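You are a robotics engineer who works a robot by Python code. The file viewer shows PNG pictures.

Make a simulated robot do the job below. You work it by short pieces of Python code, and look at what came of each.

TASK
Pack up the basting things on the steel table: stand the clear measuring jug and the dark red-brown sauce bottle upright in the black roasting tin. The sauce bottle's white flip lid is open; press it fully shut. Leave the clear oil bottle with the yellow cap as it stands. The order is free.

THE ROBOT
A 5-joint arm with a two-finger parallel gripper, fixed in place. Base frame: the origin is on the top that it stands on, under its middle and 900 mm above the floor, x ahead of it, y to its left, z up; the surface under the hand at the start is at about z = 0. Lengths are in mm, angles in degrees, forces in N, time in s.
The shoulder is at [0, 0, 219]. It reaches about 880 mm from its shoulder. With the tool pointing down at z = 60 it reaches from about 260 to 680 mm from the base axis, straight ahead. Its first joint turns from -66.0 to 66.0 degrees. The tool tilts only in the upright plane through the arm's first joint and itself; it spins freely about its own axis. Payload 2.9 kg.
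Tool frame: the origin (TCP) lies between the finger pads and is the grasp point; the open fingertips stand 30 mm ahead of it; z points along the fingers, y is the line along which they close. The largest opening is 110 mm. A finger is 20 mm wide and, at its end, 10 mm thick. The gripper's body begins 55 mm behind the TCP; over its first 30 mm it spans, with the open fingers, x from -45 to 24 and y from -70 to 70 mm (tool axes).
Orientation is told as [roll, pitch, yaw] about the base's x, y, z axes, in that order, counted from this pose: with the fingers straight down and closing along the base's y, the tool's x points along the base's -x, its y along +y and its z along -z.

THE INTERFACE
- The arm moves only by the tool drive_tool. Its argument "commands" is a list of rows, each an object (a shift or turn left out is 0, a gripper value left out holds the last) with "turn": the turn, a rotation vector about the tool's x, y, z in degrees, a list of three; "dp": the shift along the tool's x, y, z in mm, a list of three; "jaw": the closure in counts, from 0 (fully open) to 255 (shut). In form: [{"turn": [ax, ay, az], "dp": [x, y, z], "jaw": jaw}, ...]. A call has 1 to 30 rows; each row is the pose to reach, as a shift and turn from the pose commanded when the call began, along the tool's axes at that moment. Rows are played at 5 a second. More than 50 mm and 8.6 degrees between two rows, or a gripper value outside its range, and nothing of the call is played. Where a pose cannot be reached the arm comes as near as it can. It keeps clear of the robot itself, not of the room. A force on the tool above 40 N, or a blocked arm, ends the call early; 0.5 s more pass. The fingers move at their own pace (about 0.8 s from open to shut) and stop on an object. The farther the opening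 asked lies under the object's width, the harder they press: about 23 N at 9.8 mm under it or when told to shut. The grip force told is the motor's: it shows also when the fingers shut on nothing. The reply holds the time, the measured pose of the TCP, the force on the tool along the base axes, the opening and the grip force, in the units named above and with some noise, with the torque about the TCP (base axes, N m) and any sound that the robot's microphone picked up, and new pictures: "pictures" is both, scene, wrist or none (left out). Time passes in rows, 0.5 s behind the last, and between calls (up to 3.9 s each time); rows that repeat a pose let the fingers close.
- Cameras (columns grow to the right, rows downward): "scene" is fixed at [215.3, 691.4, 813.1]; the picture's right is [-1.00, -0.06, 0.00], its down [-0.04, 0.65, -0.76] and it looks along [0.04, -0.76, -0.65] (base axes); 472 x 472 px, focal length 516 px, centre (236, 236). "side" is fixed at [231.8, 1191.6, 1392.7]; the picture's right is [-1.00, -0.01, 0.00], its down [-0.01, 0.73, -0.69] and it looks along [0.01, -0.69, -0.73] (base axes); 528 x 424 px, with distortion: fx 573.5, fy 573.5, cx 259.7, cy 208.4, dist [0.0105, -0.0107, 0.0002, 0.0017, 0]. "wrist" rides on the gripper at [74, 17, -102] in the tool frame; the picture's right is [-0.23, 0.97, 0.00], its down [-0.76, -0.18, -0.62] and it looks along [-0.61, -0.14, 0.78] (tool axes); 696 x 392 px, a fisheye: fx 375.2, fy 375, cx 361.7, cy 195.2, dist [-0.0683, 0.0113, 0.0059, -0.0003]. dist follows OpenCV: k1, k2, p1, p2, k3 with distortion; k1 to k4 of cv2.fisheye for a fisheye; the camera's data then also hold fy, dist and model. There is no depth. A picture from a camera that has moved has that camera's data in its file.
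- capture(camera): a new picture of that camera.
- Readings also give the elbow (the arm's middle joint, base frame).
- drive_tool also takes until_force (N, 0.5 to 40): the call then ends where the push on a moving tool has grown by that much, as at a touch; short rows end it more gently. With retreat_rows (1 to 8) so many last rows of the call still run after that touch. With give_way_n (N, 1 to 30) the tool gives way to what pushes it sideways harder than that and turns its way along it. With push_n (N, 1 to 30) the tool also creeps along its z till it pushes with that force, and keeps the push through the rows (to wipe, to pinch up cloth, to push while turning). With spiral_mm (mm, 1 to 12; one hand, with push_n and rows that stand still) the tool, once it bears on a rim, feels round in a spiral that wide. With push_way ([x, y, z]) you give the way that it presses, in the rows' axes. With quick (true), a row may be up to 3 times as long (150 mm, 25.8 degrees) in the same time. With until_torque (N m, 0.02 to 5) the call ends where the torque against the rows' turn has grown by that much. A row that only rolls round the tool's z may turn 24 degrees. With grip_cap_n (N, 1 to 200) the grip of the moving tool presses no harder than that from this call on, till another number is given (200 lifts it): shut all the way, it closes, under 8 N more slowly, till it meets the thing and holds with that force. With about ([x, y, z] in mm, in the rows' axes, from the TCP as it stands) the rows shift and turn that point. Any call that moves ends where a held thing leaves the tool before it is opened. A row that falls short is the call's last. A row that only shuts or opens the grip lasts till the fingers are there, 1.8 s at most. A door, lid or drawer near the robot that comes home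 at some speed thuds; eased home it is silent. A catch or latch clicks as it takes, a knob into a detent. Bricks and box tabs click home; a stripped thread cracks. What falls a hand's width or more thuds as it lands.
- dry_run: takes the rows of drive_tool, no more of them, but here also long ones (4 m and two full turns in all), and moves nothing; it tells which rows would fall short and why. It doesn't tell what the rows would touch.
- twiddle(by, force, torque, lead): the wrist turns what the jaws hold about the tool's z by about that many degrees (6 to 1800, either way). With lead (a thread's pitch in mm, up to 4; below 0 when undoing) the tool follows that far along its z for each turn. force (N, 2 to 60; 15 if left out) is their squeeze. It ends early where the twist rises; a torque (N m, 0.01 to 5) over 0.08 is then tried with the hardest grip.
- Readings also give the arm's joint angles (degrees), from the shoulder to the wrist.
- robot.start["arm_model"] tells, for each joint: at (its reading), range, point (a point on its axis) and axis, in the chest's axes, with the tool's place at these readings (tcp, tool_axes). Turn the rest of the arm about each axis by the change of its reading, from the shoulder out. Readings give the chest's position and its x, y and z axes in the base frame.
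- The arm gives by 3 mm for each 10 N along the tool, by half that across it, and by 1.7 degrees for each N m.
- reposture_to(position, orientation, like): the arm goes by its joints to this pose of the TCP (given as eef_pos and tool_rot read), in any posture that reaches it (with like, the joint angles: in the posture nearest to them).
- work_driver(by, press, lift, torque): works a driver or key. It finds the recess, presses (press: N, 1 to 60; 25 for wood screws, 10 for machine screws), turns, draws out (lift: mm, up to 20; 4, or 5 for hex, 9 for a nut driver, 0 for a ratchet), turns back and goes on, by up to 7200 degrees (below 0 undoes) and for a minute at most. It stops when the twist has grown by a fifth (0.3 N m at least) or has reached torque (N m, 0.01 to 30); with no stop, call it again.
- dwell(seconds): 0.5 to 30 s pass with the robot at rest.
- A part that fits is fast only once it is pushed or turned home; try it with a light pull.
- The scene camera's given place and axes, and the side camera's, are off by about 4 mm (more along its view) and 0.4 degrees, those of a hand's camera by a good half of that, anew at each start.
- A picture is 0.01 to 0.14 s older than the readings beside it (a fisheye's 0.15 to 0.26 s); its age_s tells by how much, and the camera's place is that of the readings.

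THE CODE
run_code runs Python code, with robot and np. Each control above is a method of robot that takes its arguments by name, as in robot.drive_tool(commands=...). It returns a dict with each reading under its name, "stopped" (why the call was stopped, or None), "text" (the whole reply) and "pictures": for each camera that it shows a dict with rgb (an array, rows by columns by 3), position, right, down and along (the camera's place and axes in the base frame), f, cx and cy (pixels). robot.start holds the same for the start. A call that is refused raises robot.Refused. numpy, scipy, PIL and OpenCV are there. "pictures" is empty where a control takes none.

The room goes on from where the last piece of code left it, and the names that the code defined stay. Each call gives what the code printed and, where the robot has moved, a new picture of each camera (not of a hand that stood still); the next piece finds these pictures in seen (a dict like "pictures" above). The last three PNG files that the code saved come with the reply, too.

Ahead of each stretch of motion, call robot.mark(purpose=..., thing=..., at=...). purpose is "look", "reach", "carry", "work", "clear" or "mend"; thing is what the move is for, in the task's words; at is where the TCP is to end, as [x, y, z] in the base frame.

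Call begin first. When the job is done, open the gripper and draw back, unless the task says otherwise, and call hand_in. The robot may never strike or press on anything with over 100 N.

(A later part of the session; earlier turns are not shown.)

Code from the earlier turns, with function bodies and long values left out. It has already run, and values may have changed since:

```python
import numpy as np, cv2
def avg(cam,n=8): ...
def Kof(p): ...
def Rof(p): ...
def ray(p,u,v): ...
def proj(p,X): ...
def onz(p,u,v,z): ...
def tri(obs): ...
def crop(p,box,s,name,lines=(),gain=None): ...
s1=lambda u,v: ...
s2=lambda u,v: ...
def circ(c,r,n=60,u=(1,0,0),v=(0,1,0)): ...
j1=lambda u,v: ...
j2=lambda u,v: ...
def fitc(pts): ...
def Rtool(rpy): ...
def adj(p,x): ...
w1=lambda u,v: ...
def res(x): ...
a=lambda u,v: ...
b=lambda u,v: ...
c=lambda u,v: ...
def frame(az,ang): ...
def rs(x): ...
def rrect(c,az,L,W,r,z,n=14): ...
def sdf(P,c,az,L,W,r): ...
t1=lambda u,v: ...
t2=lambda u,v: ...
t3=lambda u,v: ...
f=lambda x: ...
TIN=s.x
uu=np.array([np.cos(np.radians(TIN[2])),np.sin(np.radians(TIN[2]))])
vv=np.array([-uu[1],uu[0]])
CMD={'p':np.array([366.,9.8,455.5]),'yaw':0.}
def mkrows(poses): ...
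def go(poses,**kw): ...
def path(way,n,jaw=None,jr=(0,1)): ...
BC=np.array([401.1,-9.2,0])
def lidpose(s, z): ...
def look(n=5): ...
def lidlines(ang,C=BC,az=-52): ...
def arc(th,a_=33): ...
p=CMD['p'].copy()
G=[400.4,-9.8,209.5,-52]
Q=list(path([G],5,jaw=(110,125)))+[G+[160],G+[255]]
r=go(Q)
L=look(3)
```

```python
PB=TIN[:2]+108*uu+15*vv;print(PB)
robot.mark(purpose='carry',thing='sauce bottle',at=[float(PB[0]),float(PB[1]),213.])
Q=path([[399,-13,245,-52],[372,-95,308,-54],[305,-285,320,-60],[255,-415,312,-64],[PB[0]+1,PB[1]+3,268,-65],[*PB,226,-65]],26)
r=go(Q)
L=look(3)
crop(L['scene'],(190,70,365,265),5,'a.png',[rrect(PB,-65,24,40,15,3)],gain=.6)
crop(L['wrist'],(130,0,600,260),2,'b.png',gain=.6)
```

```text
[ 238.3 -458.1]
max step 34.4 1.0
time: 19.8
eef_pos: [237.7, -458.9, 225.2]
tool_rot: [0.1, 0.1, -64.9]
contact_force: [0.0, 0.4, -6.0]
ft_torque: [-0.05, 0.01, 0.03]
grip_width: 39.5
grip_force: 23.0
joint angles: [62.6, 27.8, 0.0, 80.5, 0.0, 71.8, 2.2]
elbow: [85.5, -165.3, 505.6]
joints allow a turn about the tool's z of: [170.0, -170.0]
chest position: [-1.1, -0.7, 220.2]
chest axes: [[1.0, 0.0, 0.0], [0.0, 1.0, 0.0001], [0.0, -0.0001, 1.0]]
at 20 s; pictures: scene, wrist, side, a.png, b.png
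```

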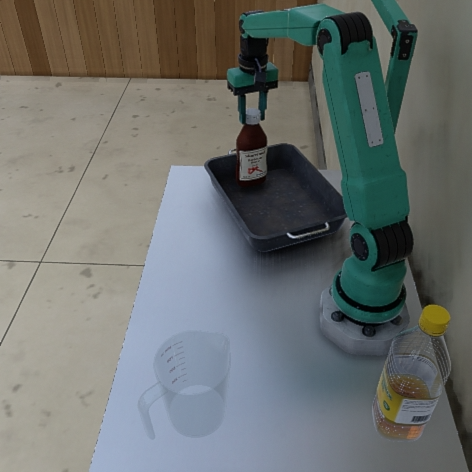

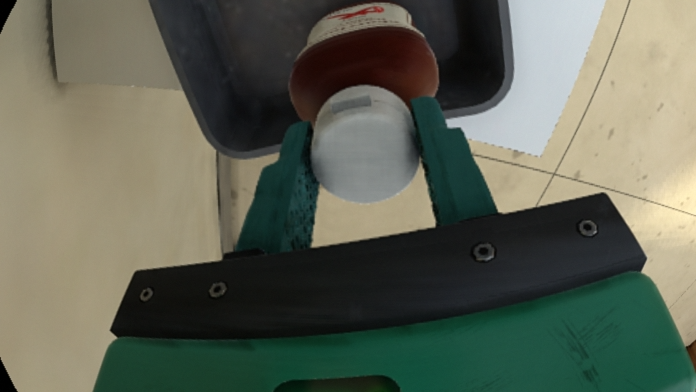

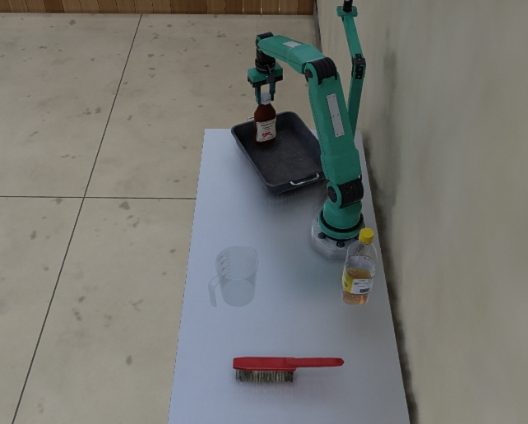

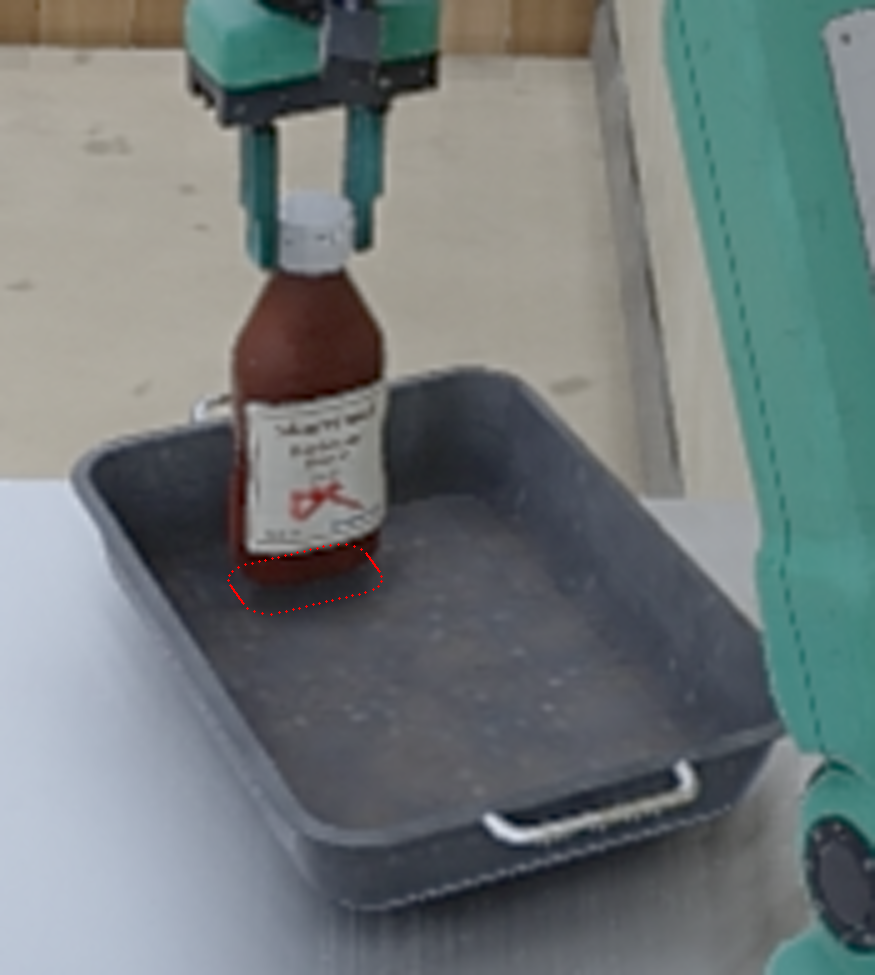

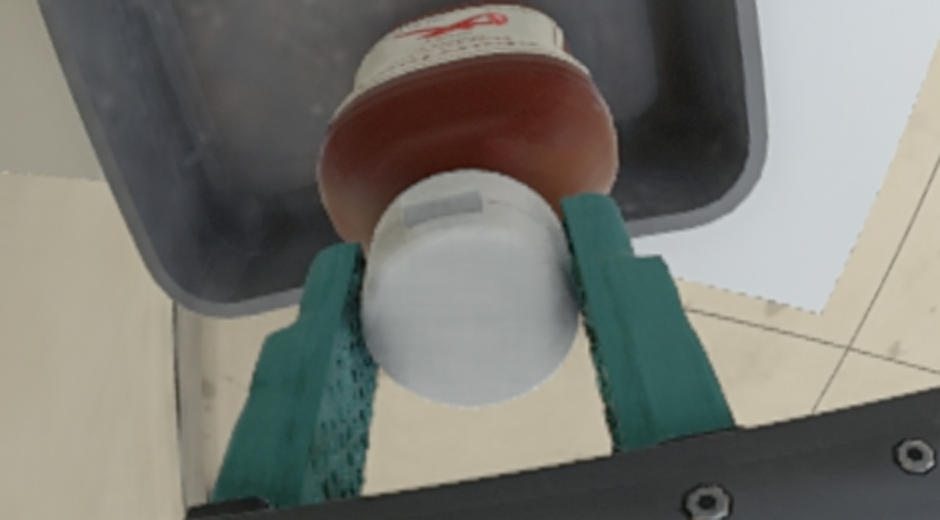

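```python
r=go([[*PB,z,-65] for z in [222,219,216.5,214.5,213,211.5,210,208.5,207,205.5]],until_force=5)
L=look(10)
JC=np.array([308.6,214.2,0])
crop(L['scene'],(125,360,185,450),12,'a.png',gain='auto')
crop(L['side'],(200,265,240,315),18,'b.png',gain='auto')
crop(L['scene'],(120,320,250,450),7,'c.png',[circ(JC+[0,0,143],60),circ(JC+[0,0,2],48.5)],gain='auto')
```

```text
time: 21.9
eef_pos: [239.4, -457.9, 213.4]
tool_rot: [0.1, 0.0, -64.9]
contact_force: [0.1, -0.7, -5.5]
ft_torque: [-0.08, -0.04, 0.01]
grip_width: 39.5
grip_force: 23.4
joint angles: [62.6, 28.2, 0.0, 81.9, 0.0, 69.8, 2.2]
elbow: [85.8, -165.2, 506.9]
joints allow a turn about the tool's z of: [170.0, -170.0]
chest position: [-1.1, -0.7, 220.2]
chest axes: [[1.0, 0.0, 0.0], [0.0, 1.0, 0.0001], [0.0, -0.0001, 1.0]]
stopped in row 8: the force on the tool changed by as much as was asked; the commanded pose now lies on the row's line, as far along as the tool got
at 22 s; pictures: scene, wrist, side, a.png, b.png, c.png
```

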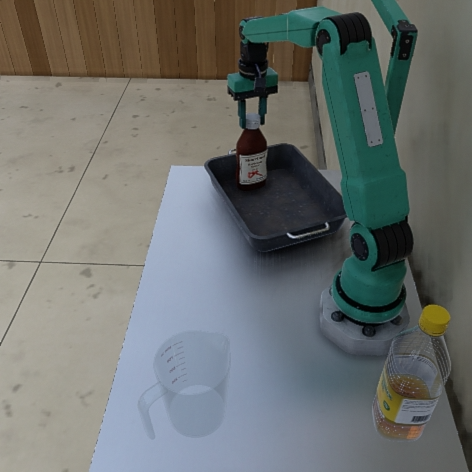

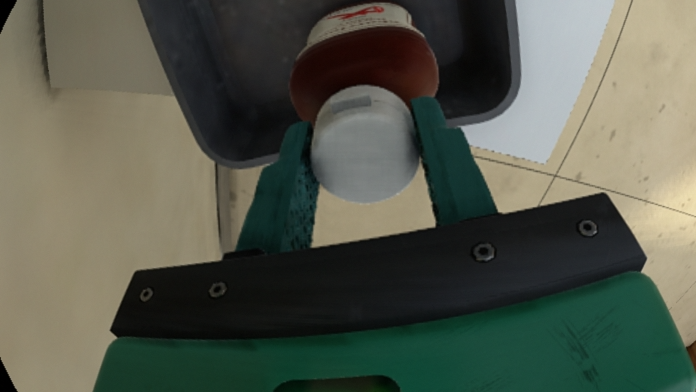

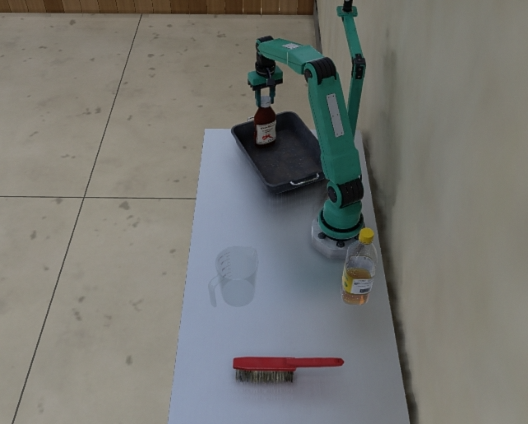

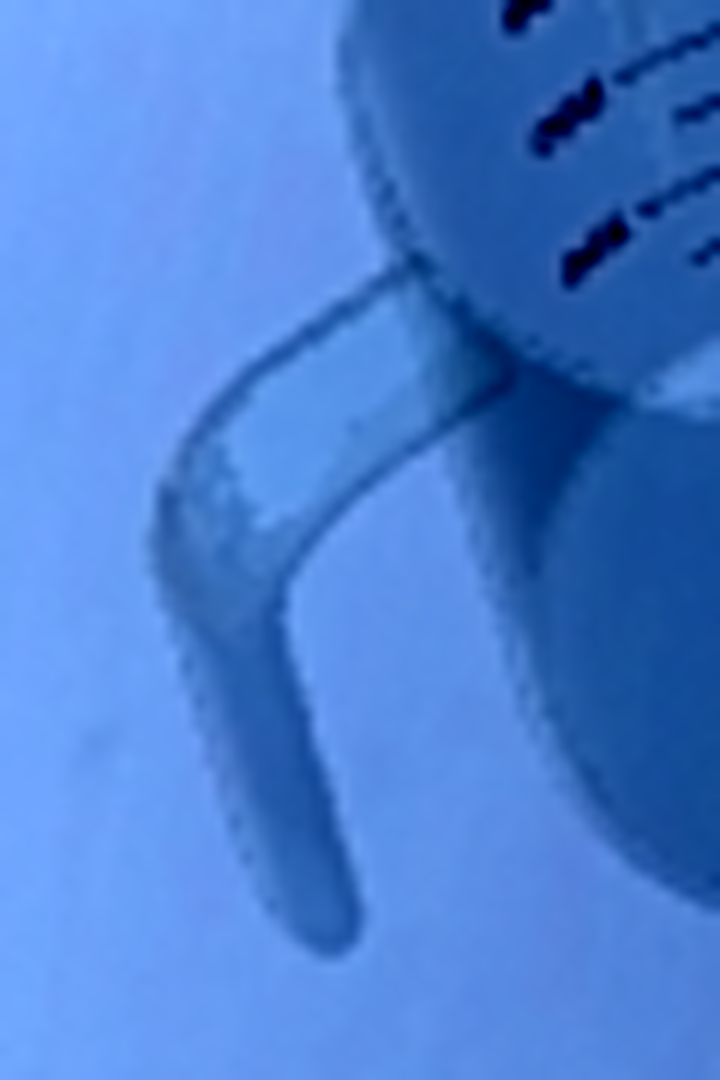

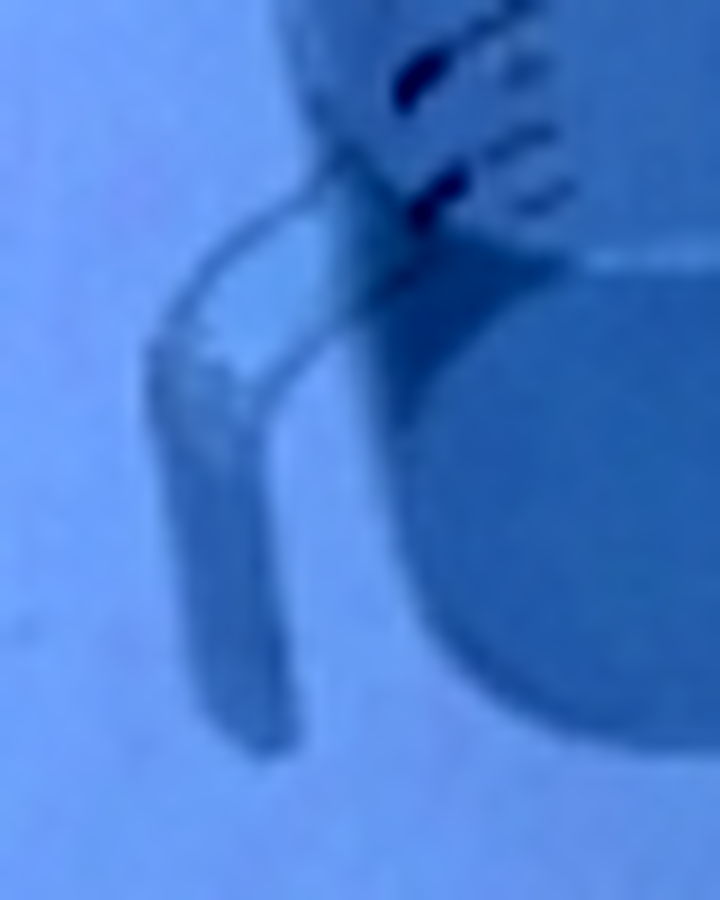

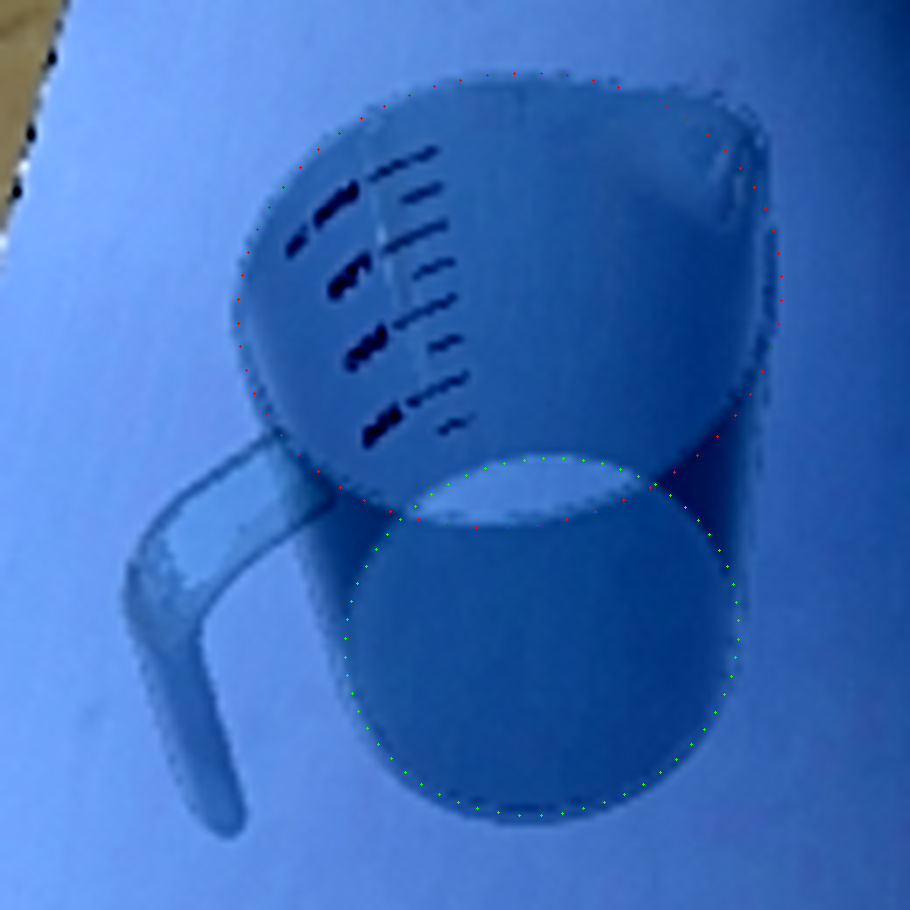

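```python
def onplane(p,u,v,az,off=0):
    o,d=ray(p,u,v);hd=np.array([np.cos(np.radians(az)),np.sin(np.radians(az)),0]);nn=np.array([-hd[1],hd[0],0])
    X=o+d*(off-(o-JC)@nn)/(d@nn);return np.array([(X-JC)@hd,X[2]])
sp=onz(L['scene'],120+748/7,320+118/7,142)-JC;print('spout az',np.degrees(np.arctan2(-sp[1],-sp[0])),sp)
for az in(45,47,49):
    print(az,[onplane(L['scene'],125+u/12,360+v/12,az) for u,v in[(462,320),(290,440),(220,540),(235,640),(320,935)]],[onplane(L['side'],200+u/18,265+v/18,az) for u,v in[(205,390),(255,735)]])
hd=np.array([np.cos(np.radians(47)),np.sin(np.radians(47)),0]);HG=JC+98*hd
p=CMD['p'].copy()
robot.mark(purpose='clear',thing='sauce bottle',at=[float(p[0]),float(p[1]),211.])
r=go([[p[0],p[1],211,-65,255],[p[0],p[1],211,-65,110]])
```

```text
spout az 45.6152872221315 [-49.3 -50.4 142. ]
45 [array([ 57.2, 131.8]), array([ 83.1, 132.4]), array([ 94.9, 122.6]), array([ 95.8, 100.4]), array([92.9, 22.7])] [array([ 96. , 124.1]), array([93.3, 29.7])]
47 [array([ 58.3, 135.2]), array([ 84.6, 137.4]), array([ 96.4, 128.4]), array([ 97.3, 106.4]), array([94.4, 29.2])] [array([ 98.5, 129.9]), array([95.8, 35.8])]
49 [array([ 59.5, 138.8]), array([ 86.1, 142.6]), array([ 98.1, 134.4]), array([ 99. , 112.7]), array([96.1, 35.9])] [array([101.3, 136.1]), array([98.5, 42.3])]
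time: 22.7
eef_pos: [238.0, -458.3, 211.8]
tool_rot: [0.0, 0.1, -65.3]
contact_force: [-0.3, -0.4, -0.2]
ft_torque: [0.0, 0.01, -0.01]
grip_width: 62.5
grip_force: 0.0
joint angles: [62.6, 28.4, 0.0, 82.1, 0.0, 69.6, 2.7]
elbow: [88.9, -168.1, 503.4]
joints allow a turn about the tool's z of: [170.0, -170.0]
chest position: [-1.1, -0.7, 220.2]
chest axes: [[1.0, 0.0, 0.0], [0.0, 1.0, 0.0], [0.0, 0.0, 1.0]]
at 23 s; pictures: scene, wrist, side
```

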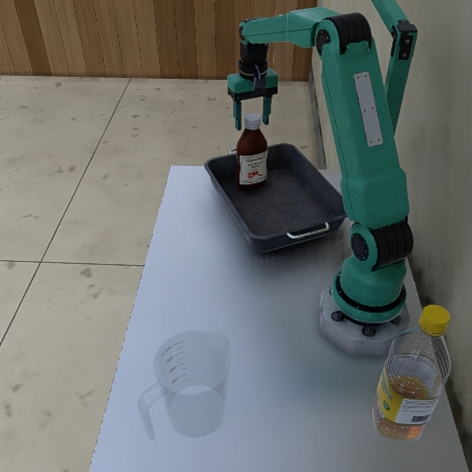

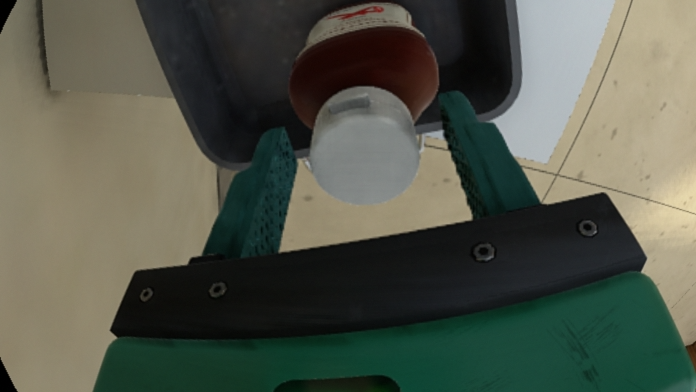

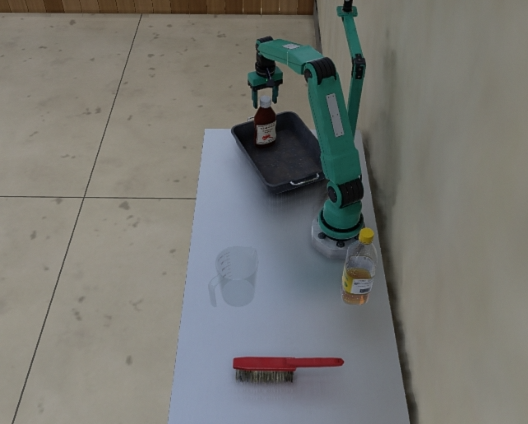

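```python
def pol(r_,az,z,yaw): return [r_*np.cos(np.radians(az)),r_*np.sin(np.radians(az)),z,yaw]
hd=np.array([np.cos(np.radians(46)),np.sin(np.radians(46)),0]);hn=np.array([-hd[1],hd[0],0]);HG=JC+94*hd
robot.mark(purpose='reach',thing='clear measuring jug',at=[float(HG[0]),float(HG[1]),115.])
p=CMD['p'].copy()
Q=path([[p[0]+.5,p[1]+1,250,-65],pol(490,-54,275,-55),pol(440,-20,268,-18),pol(440,15,240,21),pol(462,33,212,41),[HG[0],HG[1],185,46]],28)
print(Q[:8])
r=go(Q)
L=look(8)
prof=[(60,134),(70,135),(83,135),(92,130),(96,122),(97,100),(96,70),(94,30)]
def hl(JC,hd,hn,off): return [JC+a_*hd+off*hn+[0,0,z] for a_,z in prof]
crop(L['wrist'],(130,0,600,260),2.4,'a.png',[circ(JC+[0,0,143],60),hl(JC,hd,hn,9),hl(JC,hd,hn,-9)])
crop(L['wrist'],(290,0,430,130),7,'b.png',gain='auto')
crop(L['scene'],(70,250,250,460),4.5,'c.png',[circ(JC+[0,0,143],60),hl(JC,hd,hn,9),hl(JC,hd,hn,-9)])
```

```text
max step 44.4 6.0
[[ 239.4 -457.9  215.4  -65. ]
 [ 239.5 -457.7  228.4  -65. ]
 [ 239.8 -457.2  246.   -65. ]
 [ 244.9 -450.9  259.   -64.1]
 [ 267.1 -424.2  270.8  -59.6]
 [ 293.3 -388.5  275.   -53.7]
 [ 316.1 -355.1  274.7  -48.5]
 [ 339.7 -320.4  274.1  -43.2]]
time: 28.7
eef_pos: [372.3, 282.2, 184.6]
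tool_rot: [0.0, 0.1, 45.5]
contact_force: [-1.3, -0.3, 0.1]
ft_torque: [0.02, 0.03, -0.04]
grip_width: 62.5
grip_force: 0.0
joint angles: [-37.1, 22.2, 0.0, 96.4, 0.0, 61.5, -8.6]
elbow: [124.0, 96.7, 521.6]
joints allow a turn about the tool's z of: [180.0, -160.0]
chest position: [-1.1, -0.7, 220.2]
chest axes: [[1.0, 0.0, 0.0], [0.0, 1.0, 0.0], [0.0, 0.0, 1.0]]
at 29 s; pictures: scene, wrist, side, a.png, b.png, c.png
```

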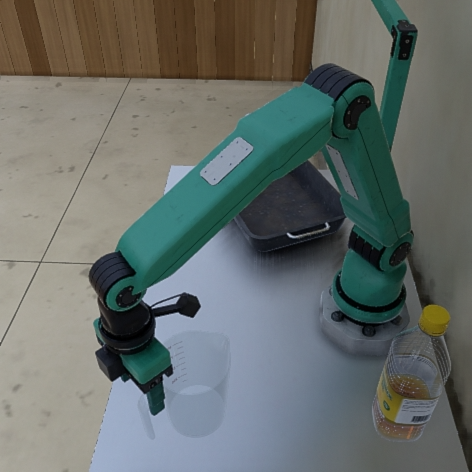

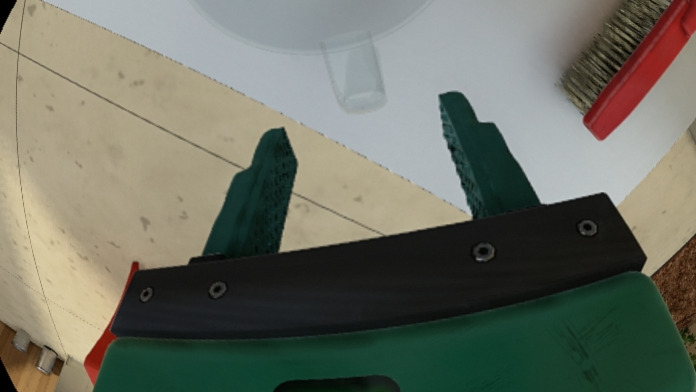

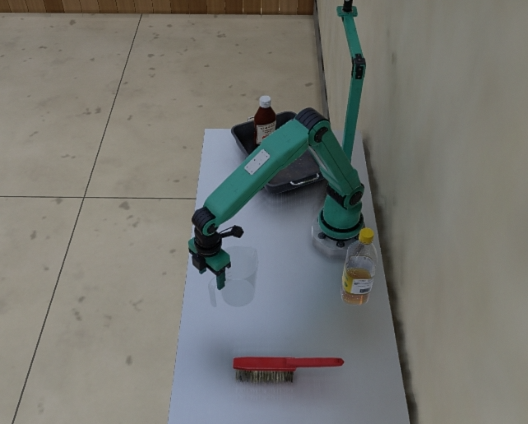

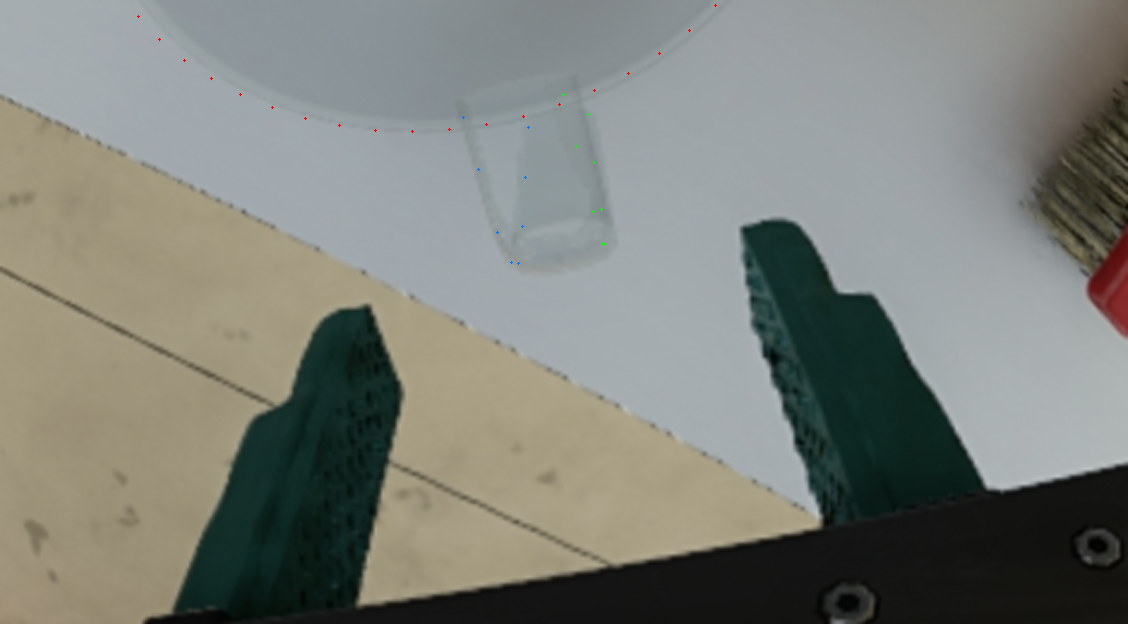

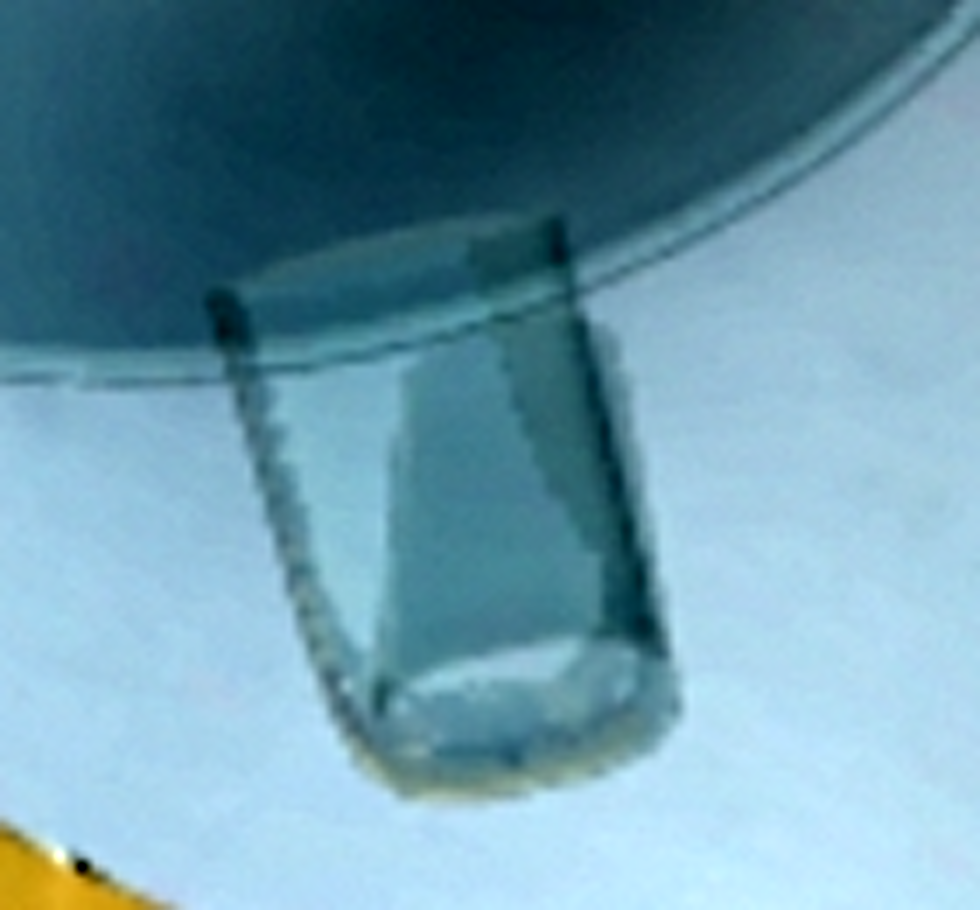

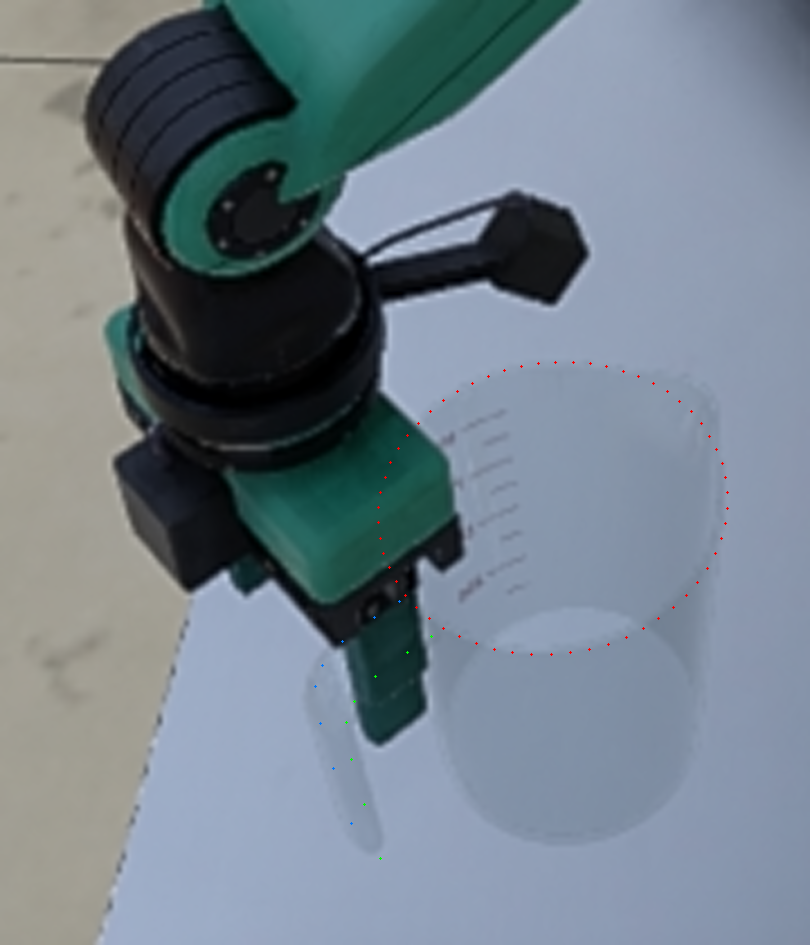

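```python
HG=JC+94.5*hd+0.8*hn
G=[HG[0],HG[1],118,46]
Q=list(path([G],7,jaw=(110,160)))+[G+[195],G+[255]]
r=go(Q)
L=look(4)
crop(L['wrist'],(130,0,600,300),2.2,'a.png',[circ(JC+[0,0,143],60)])
crop(L['scene'],(70,260,250,470),4.5,'c.png',[circ(JC+[0,0,143],60),circ(JC+[0,0,2],48.5)])
```

```text
max step 12.6 0.0
time: 31.4
eef_pos: [373.3, 282.8, 118.1]
tool_rot: [0.0, 0.1, 46.0]
contact_force: [-0.4, 0.4, -0.3]
mean force: [0.06, 0.3, -0.05]
ft_torque: [0.06, 0.05, -0.01]
grip_width: 21.8
grip_force: 22.9
joint angles: [-37.2, 27.6, 0.0, 100.6, 0.0, 51.9, -8.8]
elbow: [149.1, 108.2, 508.0]
joints allow a turn about the tool's z of: [180.0, -160.0]
chest position: [-1.1, -0.7, 220.2]
chest axes: [[1.0, 0.0, 0.0], [0.0, 1.0, 0.0], [0.0, 0.0, 1.0]]
at 31 s; pictures: scene, wrist, side, a.png, c.png
```

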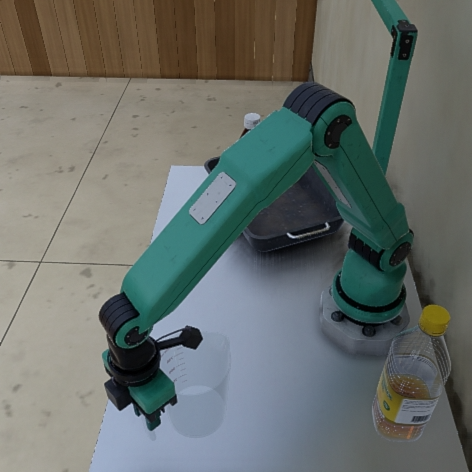

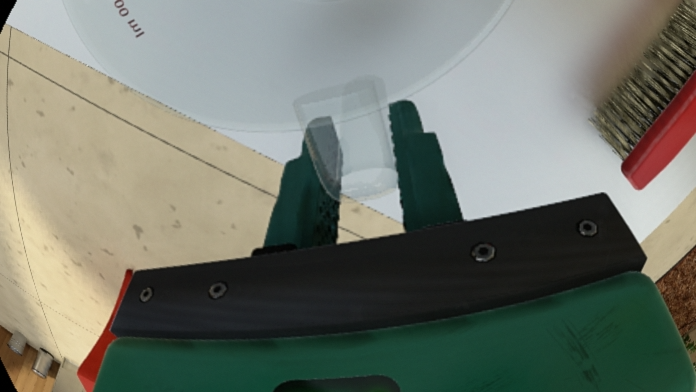

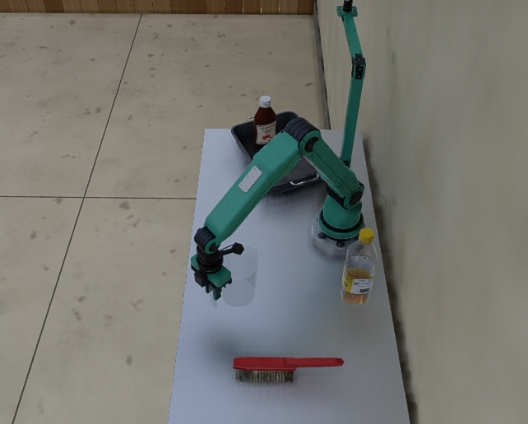

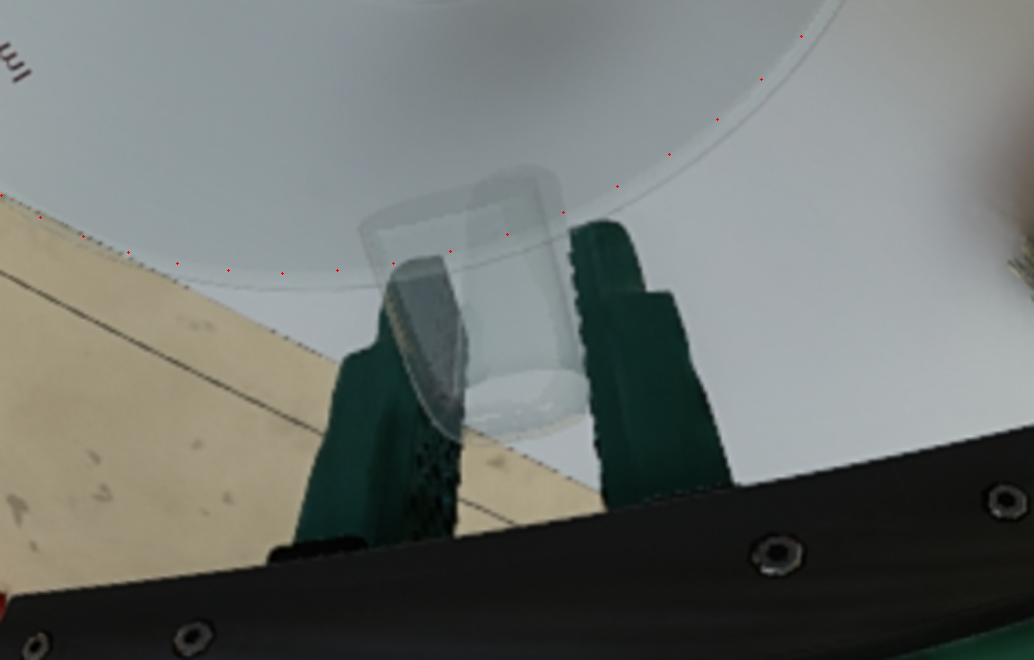

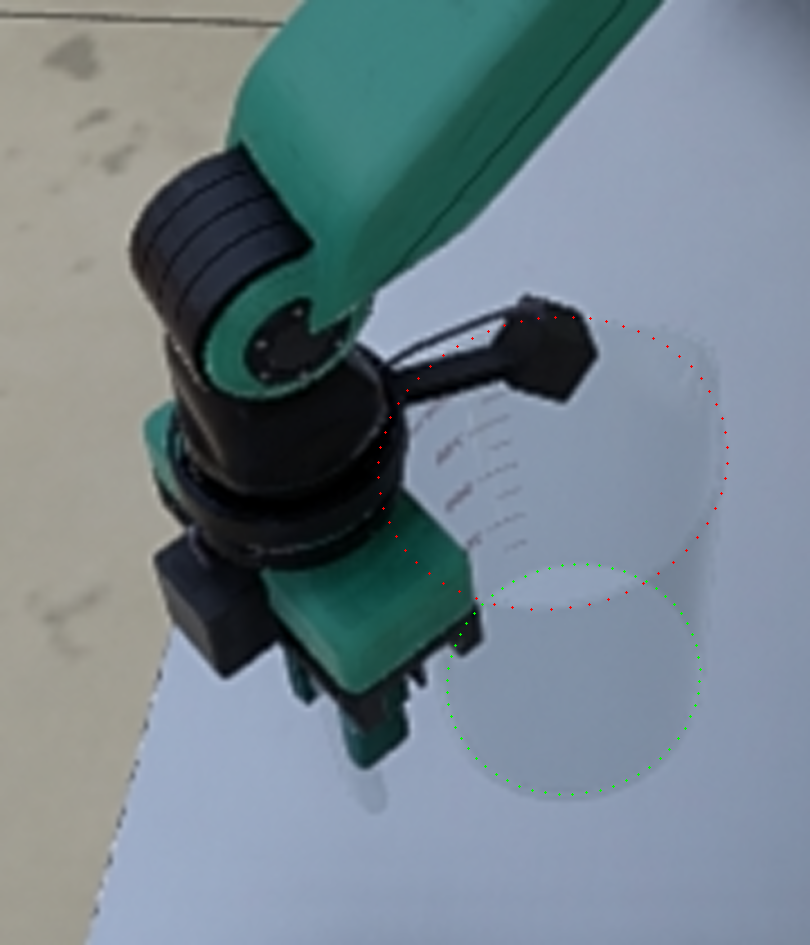

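```python
PJ=TIN[:2]+17*uu+14*vv;print(PJ,np.degrees(np.arctan2(PJ[1],PJ[0])))
robot.mark(purpose='carry',thing='clear measuring jug',at=[float(PJ[0]),float(PJ[1]),120.])
r=go(path([[G[0]+2,G[1]-5,160,45.5]],6))
L=look(4)
d=np.array([2,-5,42])
crop(L['wrist'],(130,0,600,300),2.2,'a.png',[circ(JC+d+[0,0,143],60)])
crop(L['scene'],(70,260,250,470),4.5,'c.png',[circ(JC+d+[0,0,143],60),circ(JC+d+[0,0,2],48.5)])
```

```text
[ 198.7 -376.2] -62.1647064734042
max step 9.4 0.1
time: 33.1
eef_pos: [374.1, 277.1, 159.1]
tool_rot: [0.0, -0.3, 45.5]
contact_force: [0.0, 0.7, -2.8]
ft_torque: [0.06, -0.11, 0.02]
grip_width: 21.8
grip_force: 22.8
joint angles: [-36.5, 23.6, 0.0, 98.9, 0.0, 57.2, -9.0]
elbow: [130.4, 98.9, 520.5]
joints allow a turn about the tool's z of: [180.0, -160.0]
chest position: [-1.1, -0.7, 220.2]
chest axes: [[1.0, 0.0, 0.0], [0.0, 1.0, 0.0], [0.0, 0.0, 1.0]]
at 33 s; pictures: scene, wrist, side, a.png, c.png
```

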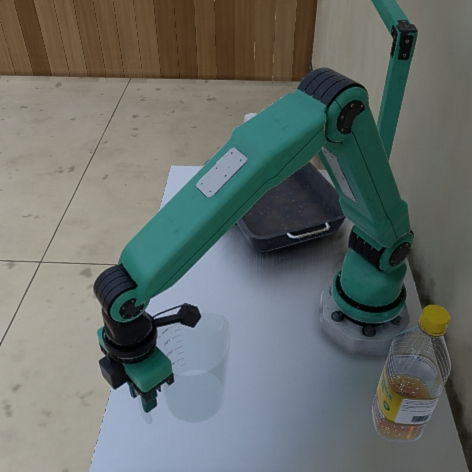

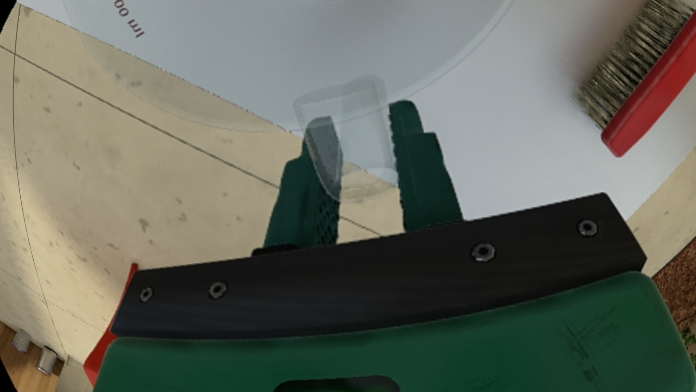

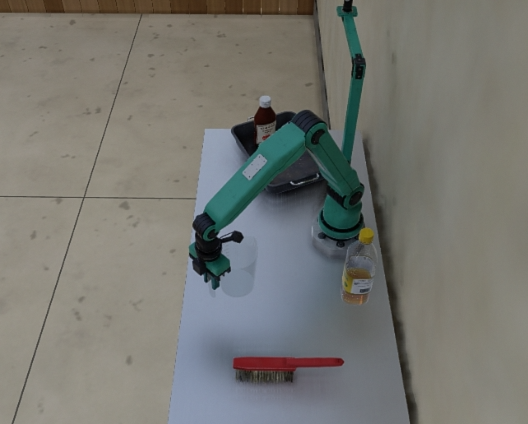

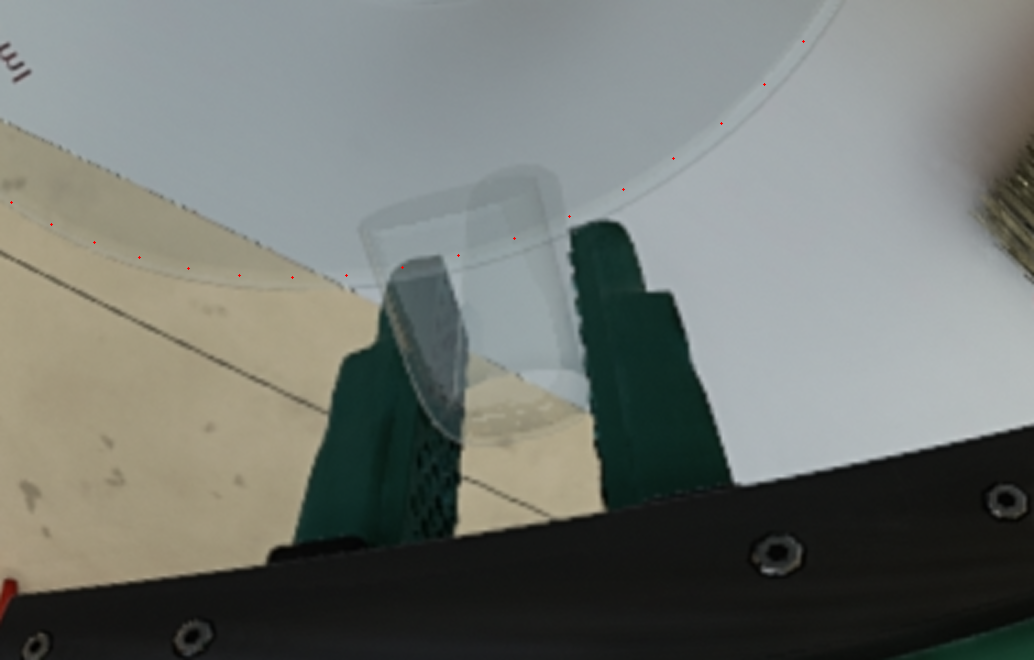

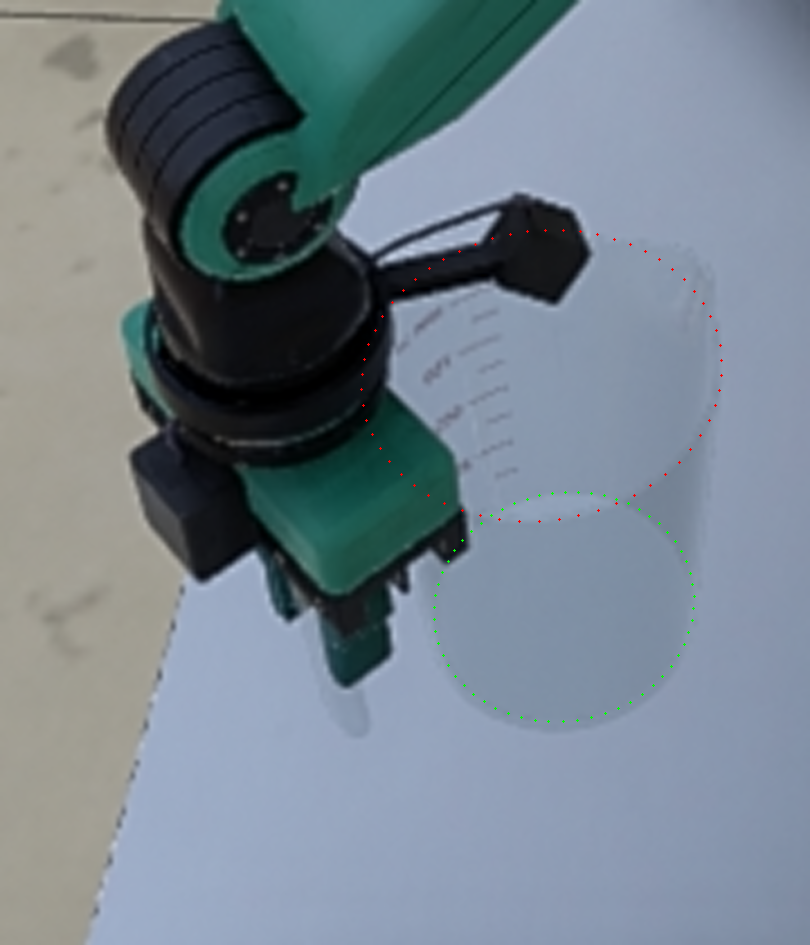

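```python
Q=path([pol(450,24,195,31),pol(425,-5,222,-1),pol(420,-40,226,-40),pol(424,-57.5,218,-59.5),[PJ[0]+1,PJ[1]+.5,188,-64.5],[*PJ,158,-64.8]],30)
r=go(Q)
L=look(4)
JN=np.r_[PJ-93*uu,0]
crop(L['scene'],(190,70,365,265),5,'a.png',[circ(JN+[0,0,3],48.5),circ(JN+[0,0,41],48.5)],gain=.6)
crop(L['side'],(215,65,350,205),7,'b.png',[circ(JN+[0,0,3],48.5)],gain=.6)
```

```text
max step 36.9 5.6
time: 39.5
eef_pos: [196.5, -375.2, 157.7]
tool_rot: [0.0, 0.0, -64.7]
contact_force: [-0.6, 0.0, -2.4]
ft_torque: [-0.11, -0.05, 0.03]
grip_width: 21.8
grip_force: 22.9
joint angles: [62.2, 17.7, 0.0, 108.0, 0.0, 54.3, 2.4]
elbow: [61.5, -114.4, 534.7]
joints allow a turn about the tool's z of: [170.0, -170.0]
chest position: [-1.1, -0.7, 220.2]
chest axes: [[1.0, 0.0, 0.0], [0.0, 1.0, 0.0], [0.0, 0.0, 1.0]]
at 40 s; pictures: scene, wrist, side, a.png, b.png
```

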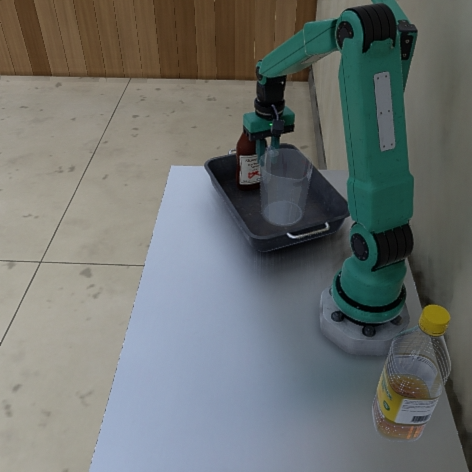

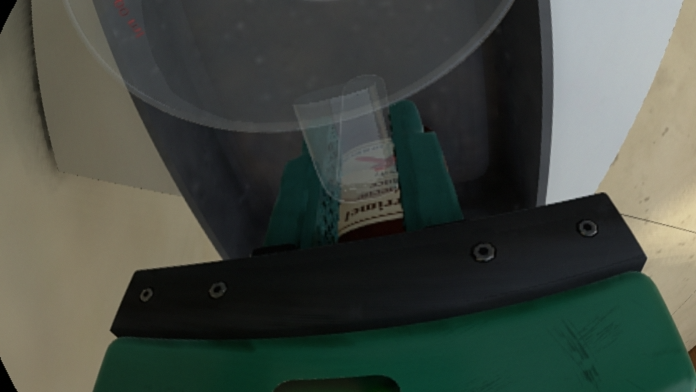

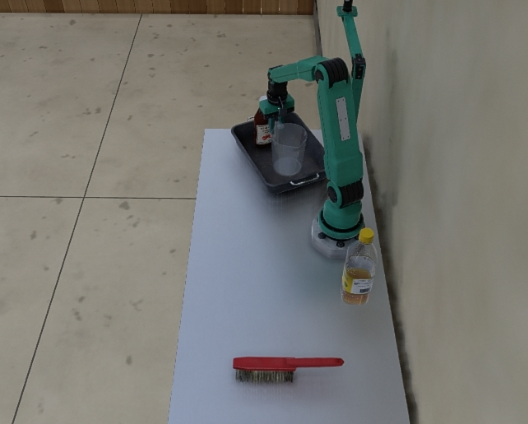

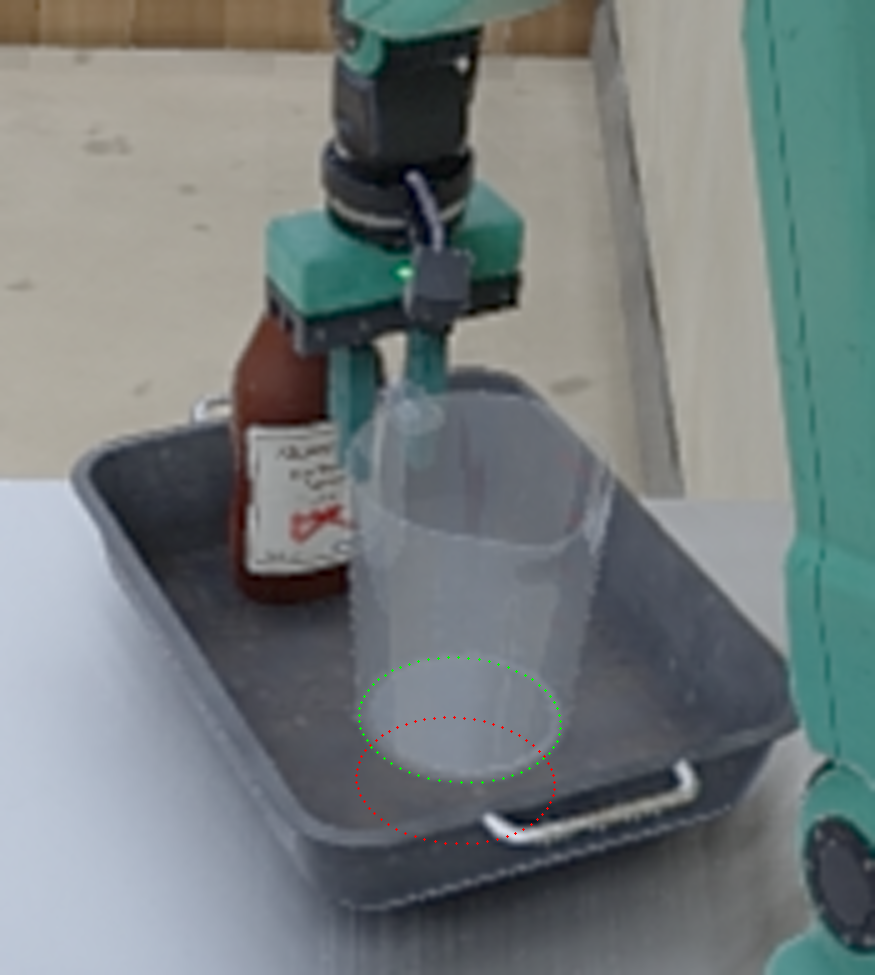

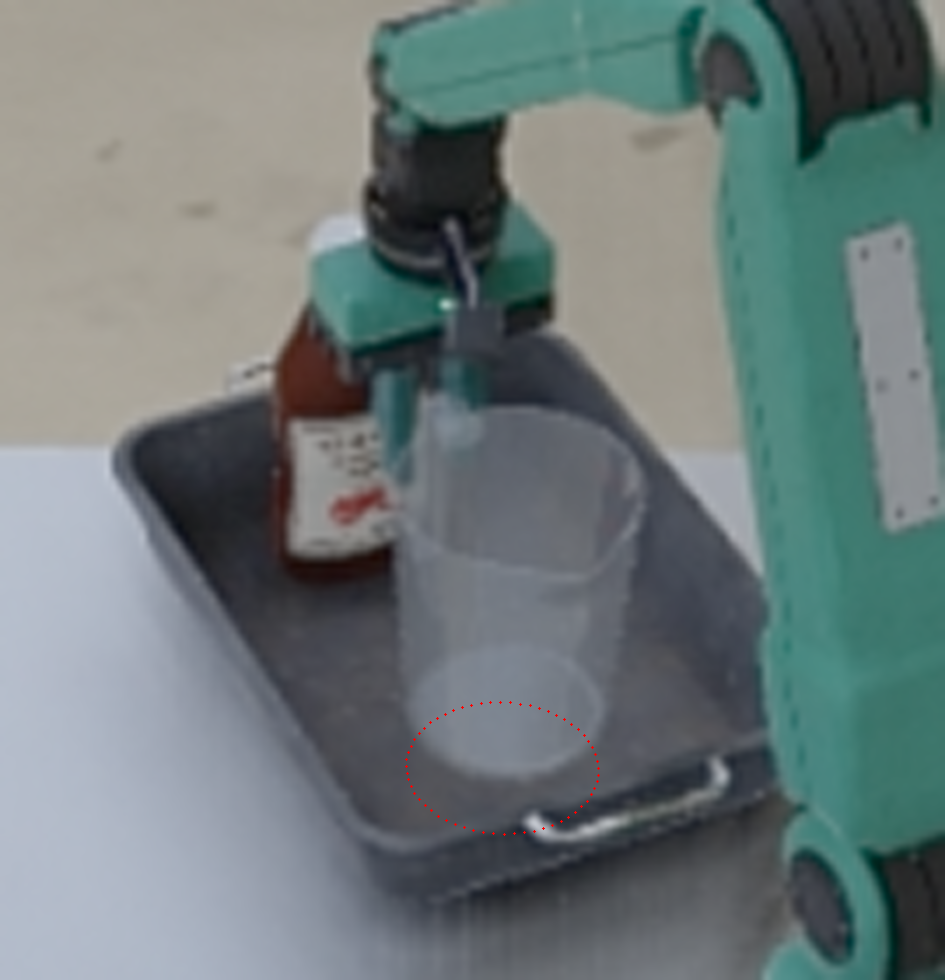

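```python
r=go([[*PJ,z,-64.8] for z in [153,148,143,138,133,129,126,123.5,122,120.5,119,117.5,116,114.5]],until_force=3.5)
L=look(3)
crop(L['scene'],(190,70,365,265),5,'a.png',[circ(JN+[0,0,3],48.5),circ(JN+[0,0,145],60)],gain=.6)
```

```text
time: 42.4
eef_pos: [197.0, -376.8, 121.9]
tool_rot: [0.0, 0.1, -64.7]
contact_force: [-0.5, -0.1, -1.9]
ft_torque: [-0.1, -0.02, 0.03]
grip_width: 21.8
grip_force: 22.8
joint angles: [62.4, 21.2, 0.0, 110.1, 0.0, 48.9, 2.3]
elbow: [69.6, -132.4, 527.2]
joints allow a turn about the tool's z of: [170.0, -170.0]
chest position: [-1.1, -0.7, 220.2]
chest axes: [[1.0, 0.0, 0.0], [0.0, 1.0, 0.0], [0.0, 0.0, 1.0]]
stopped in row 12: the force on the tool changed by as much as was asked; the commanded pose now lies on the row's line, as far along as the tool got
at 42 s; pictures: scene, wrist, side, a.png
```

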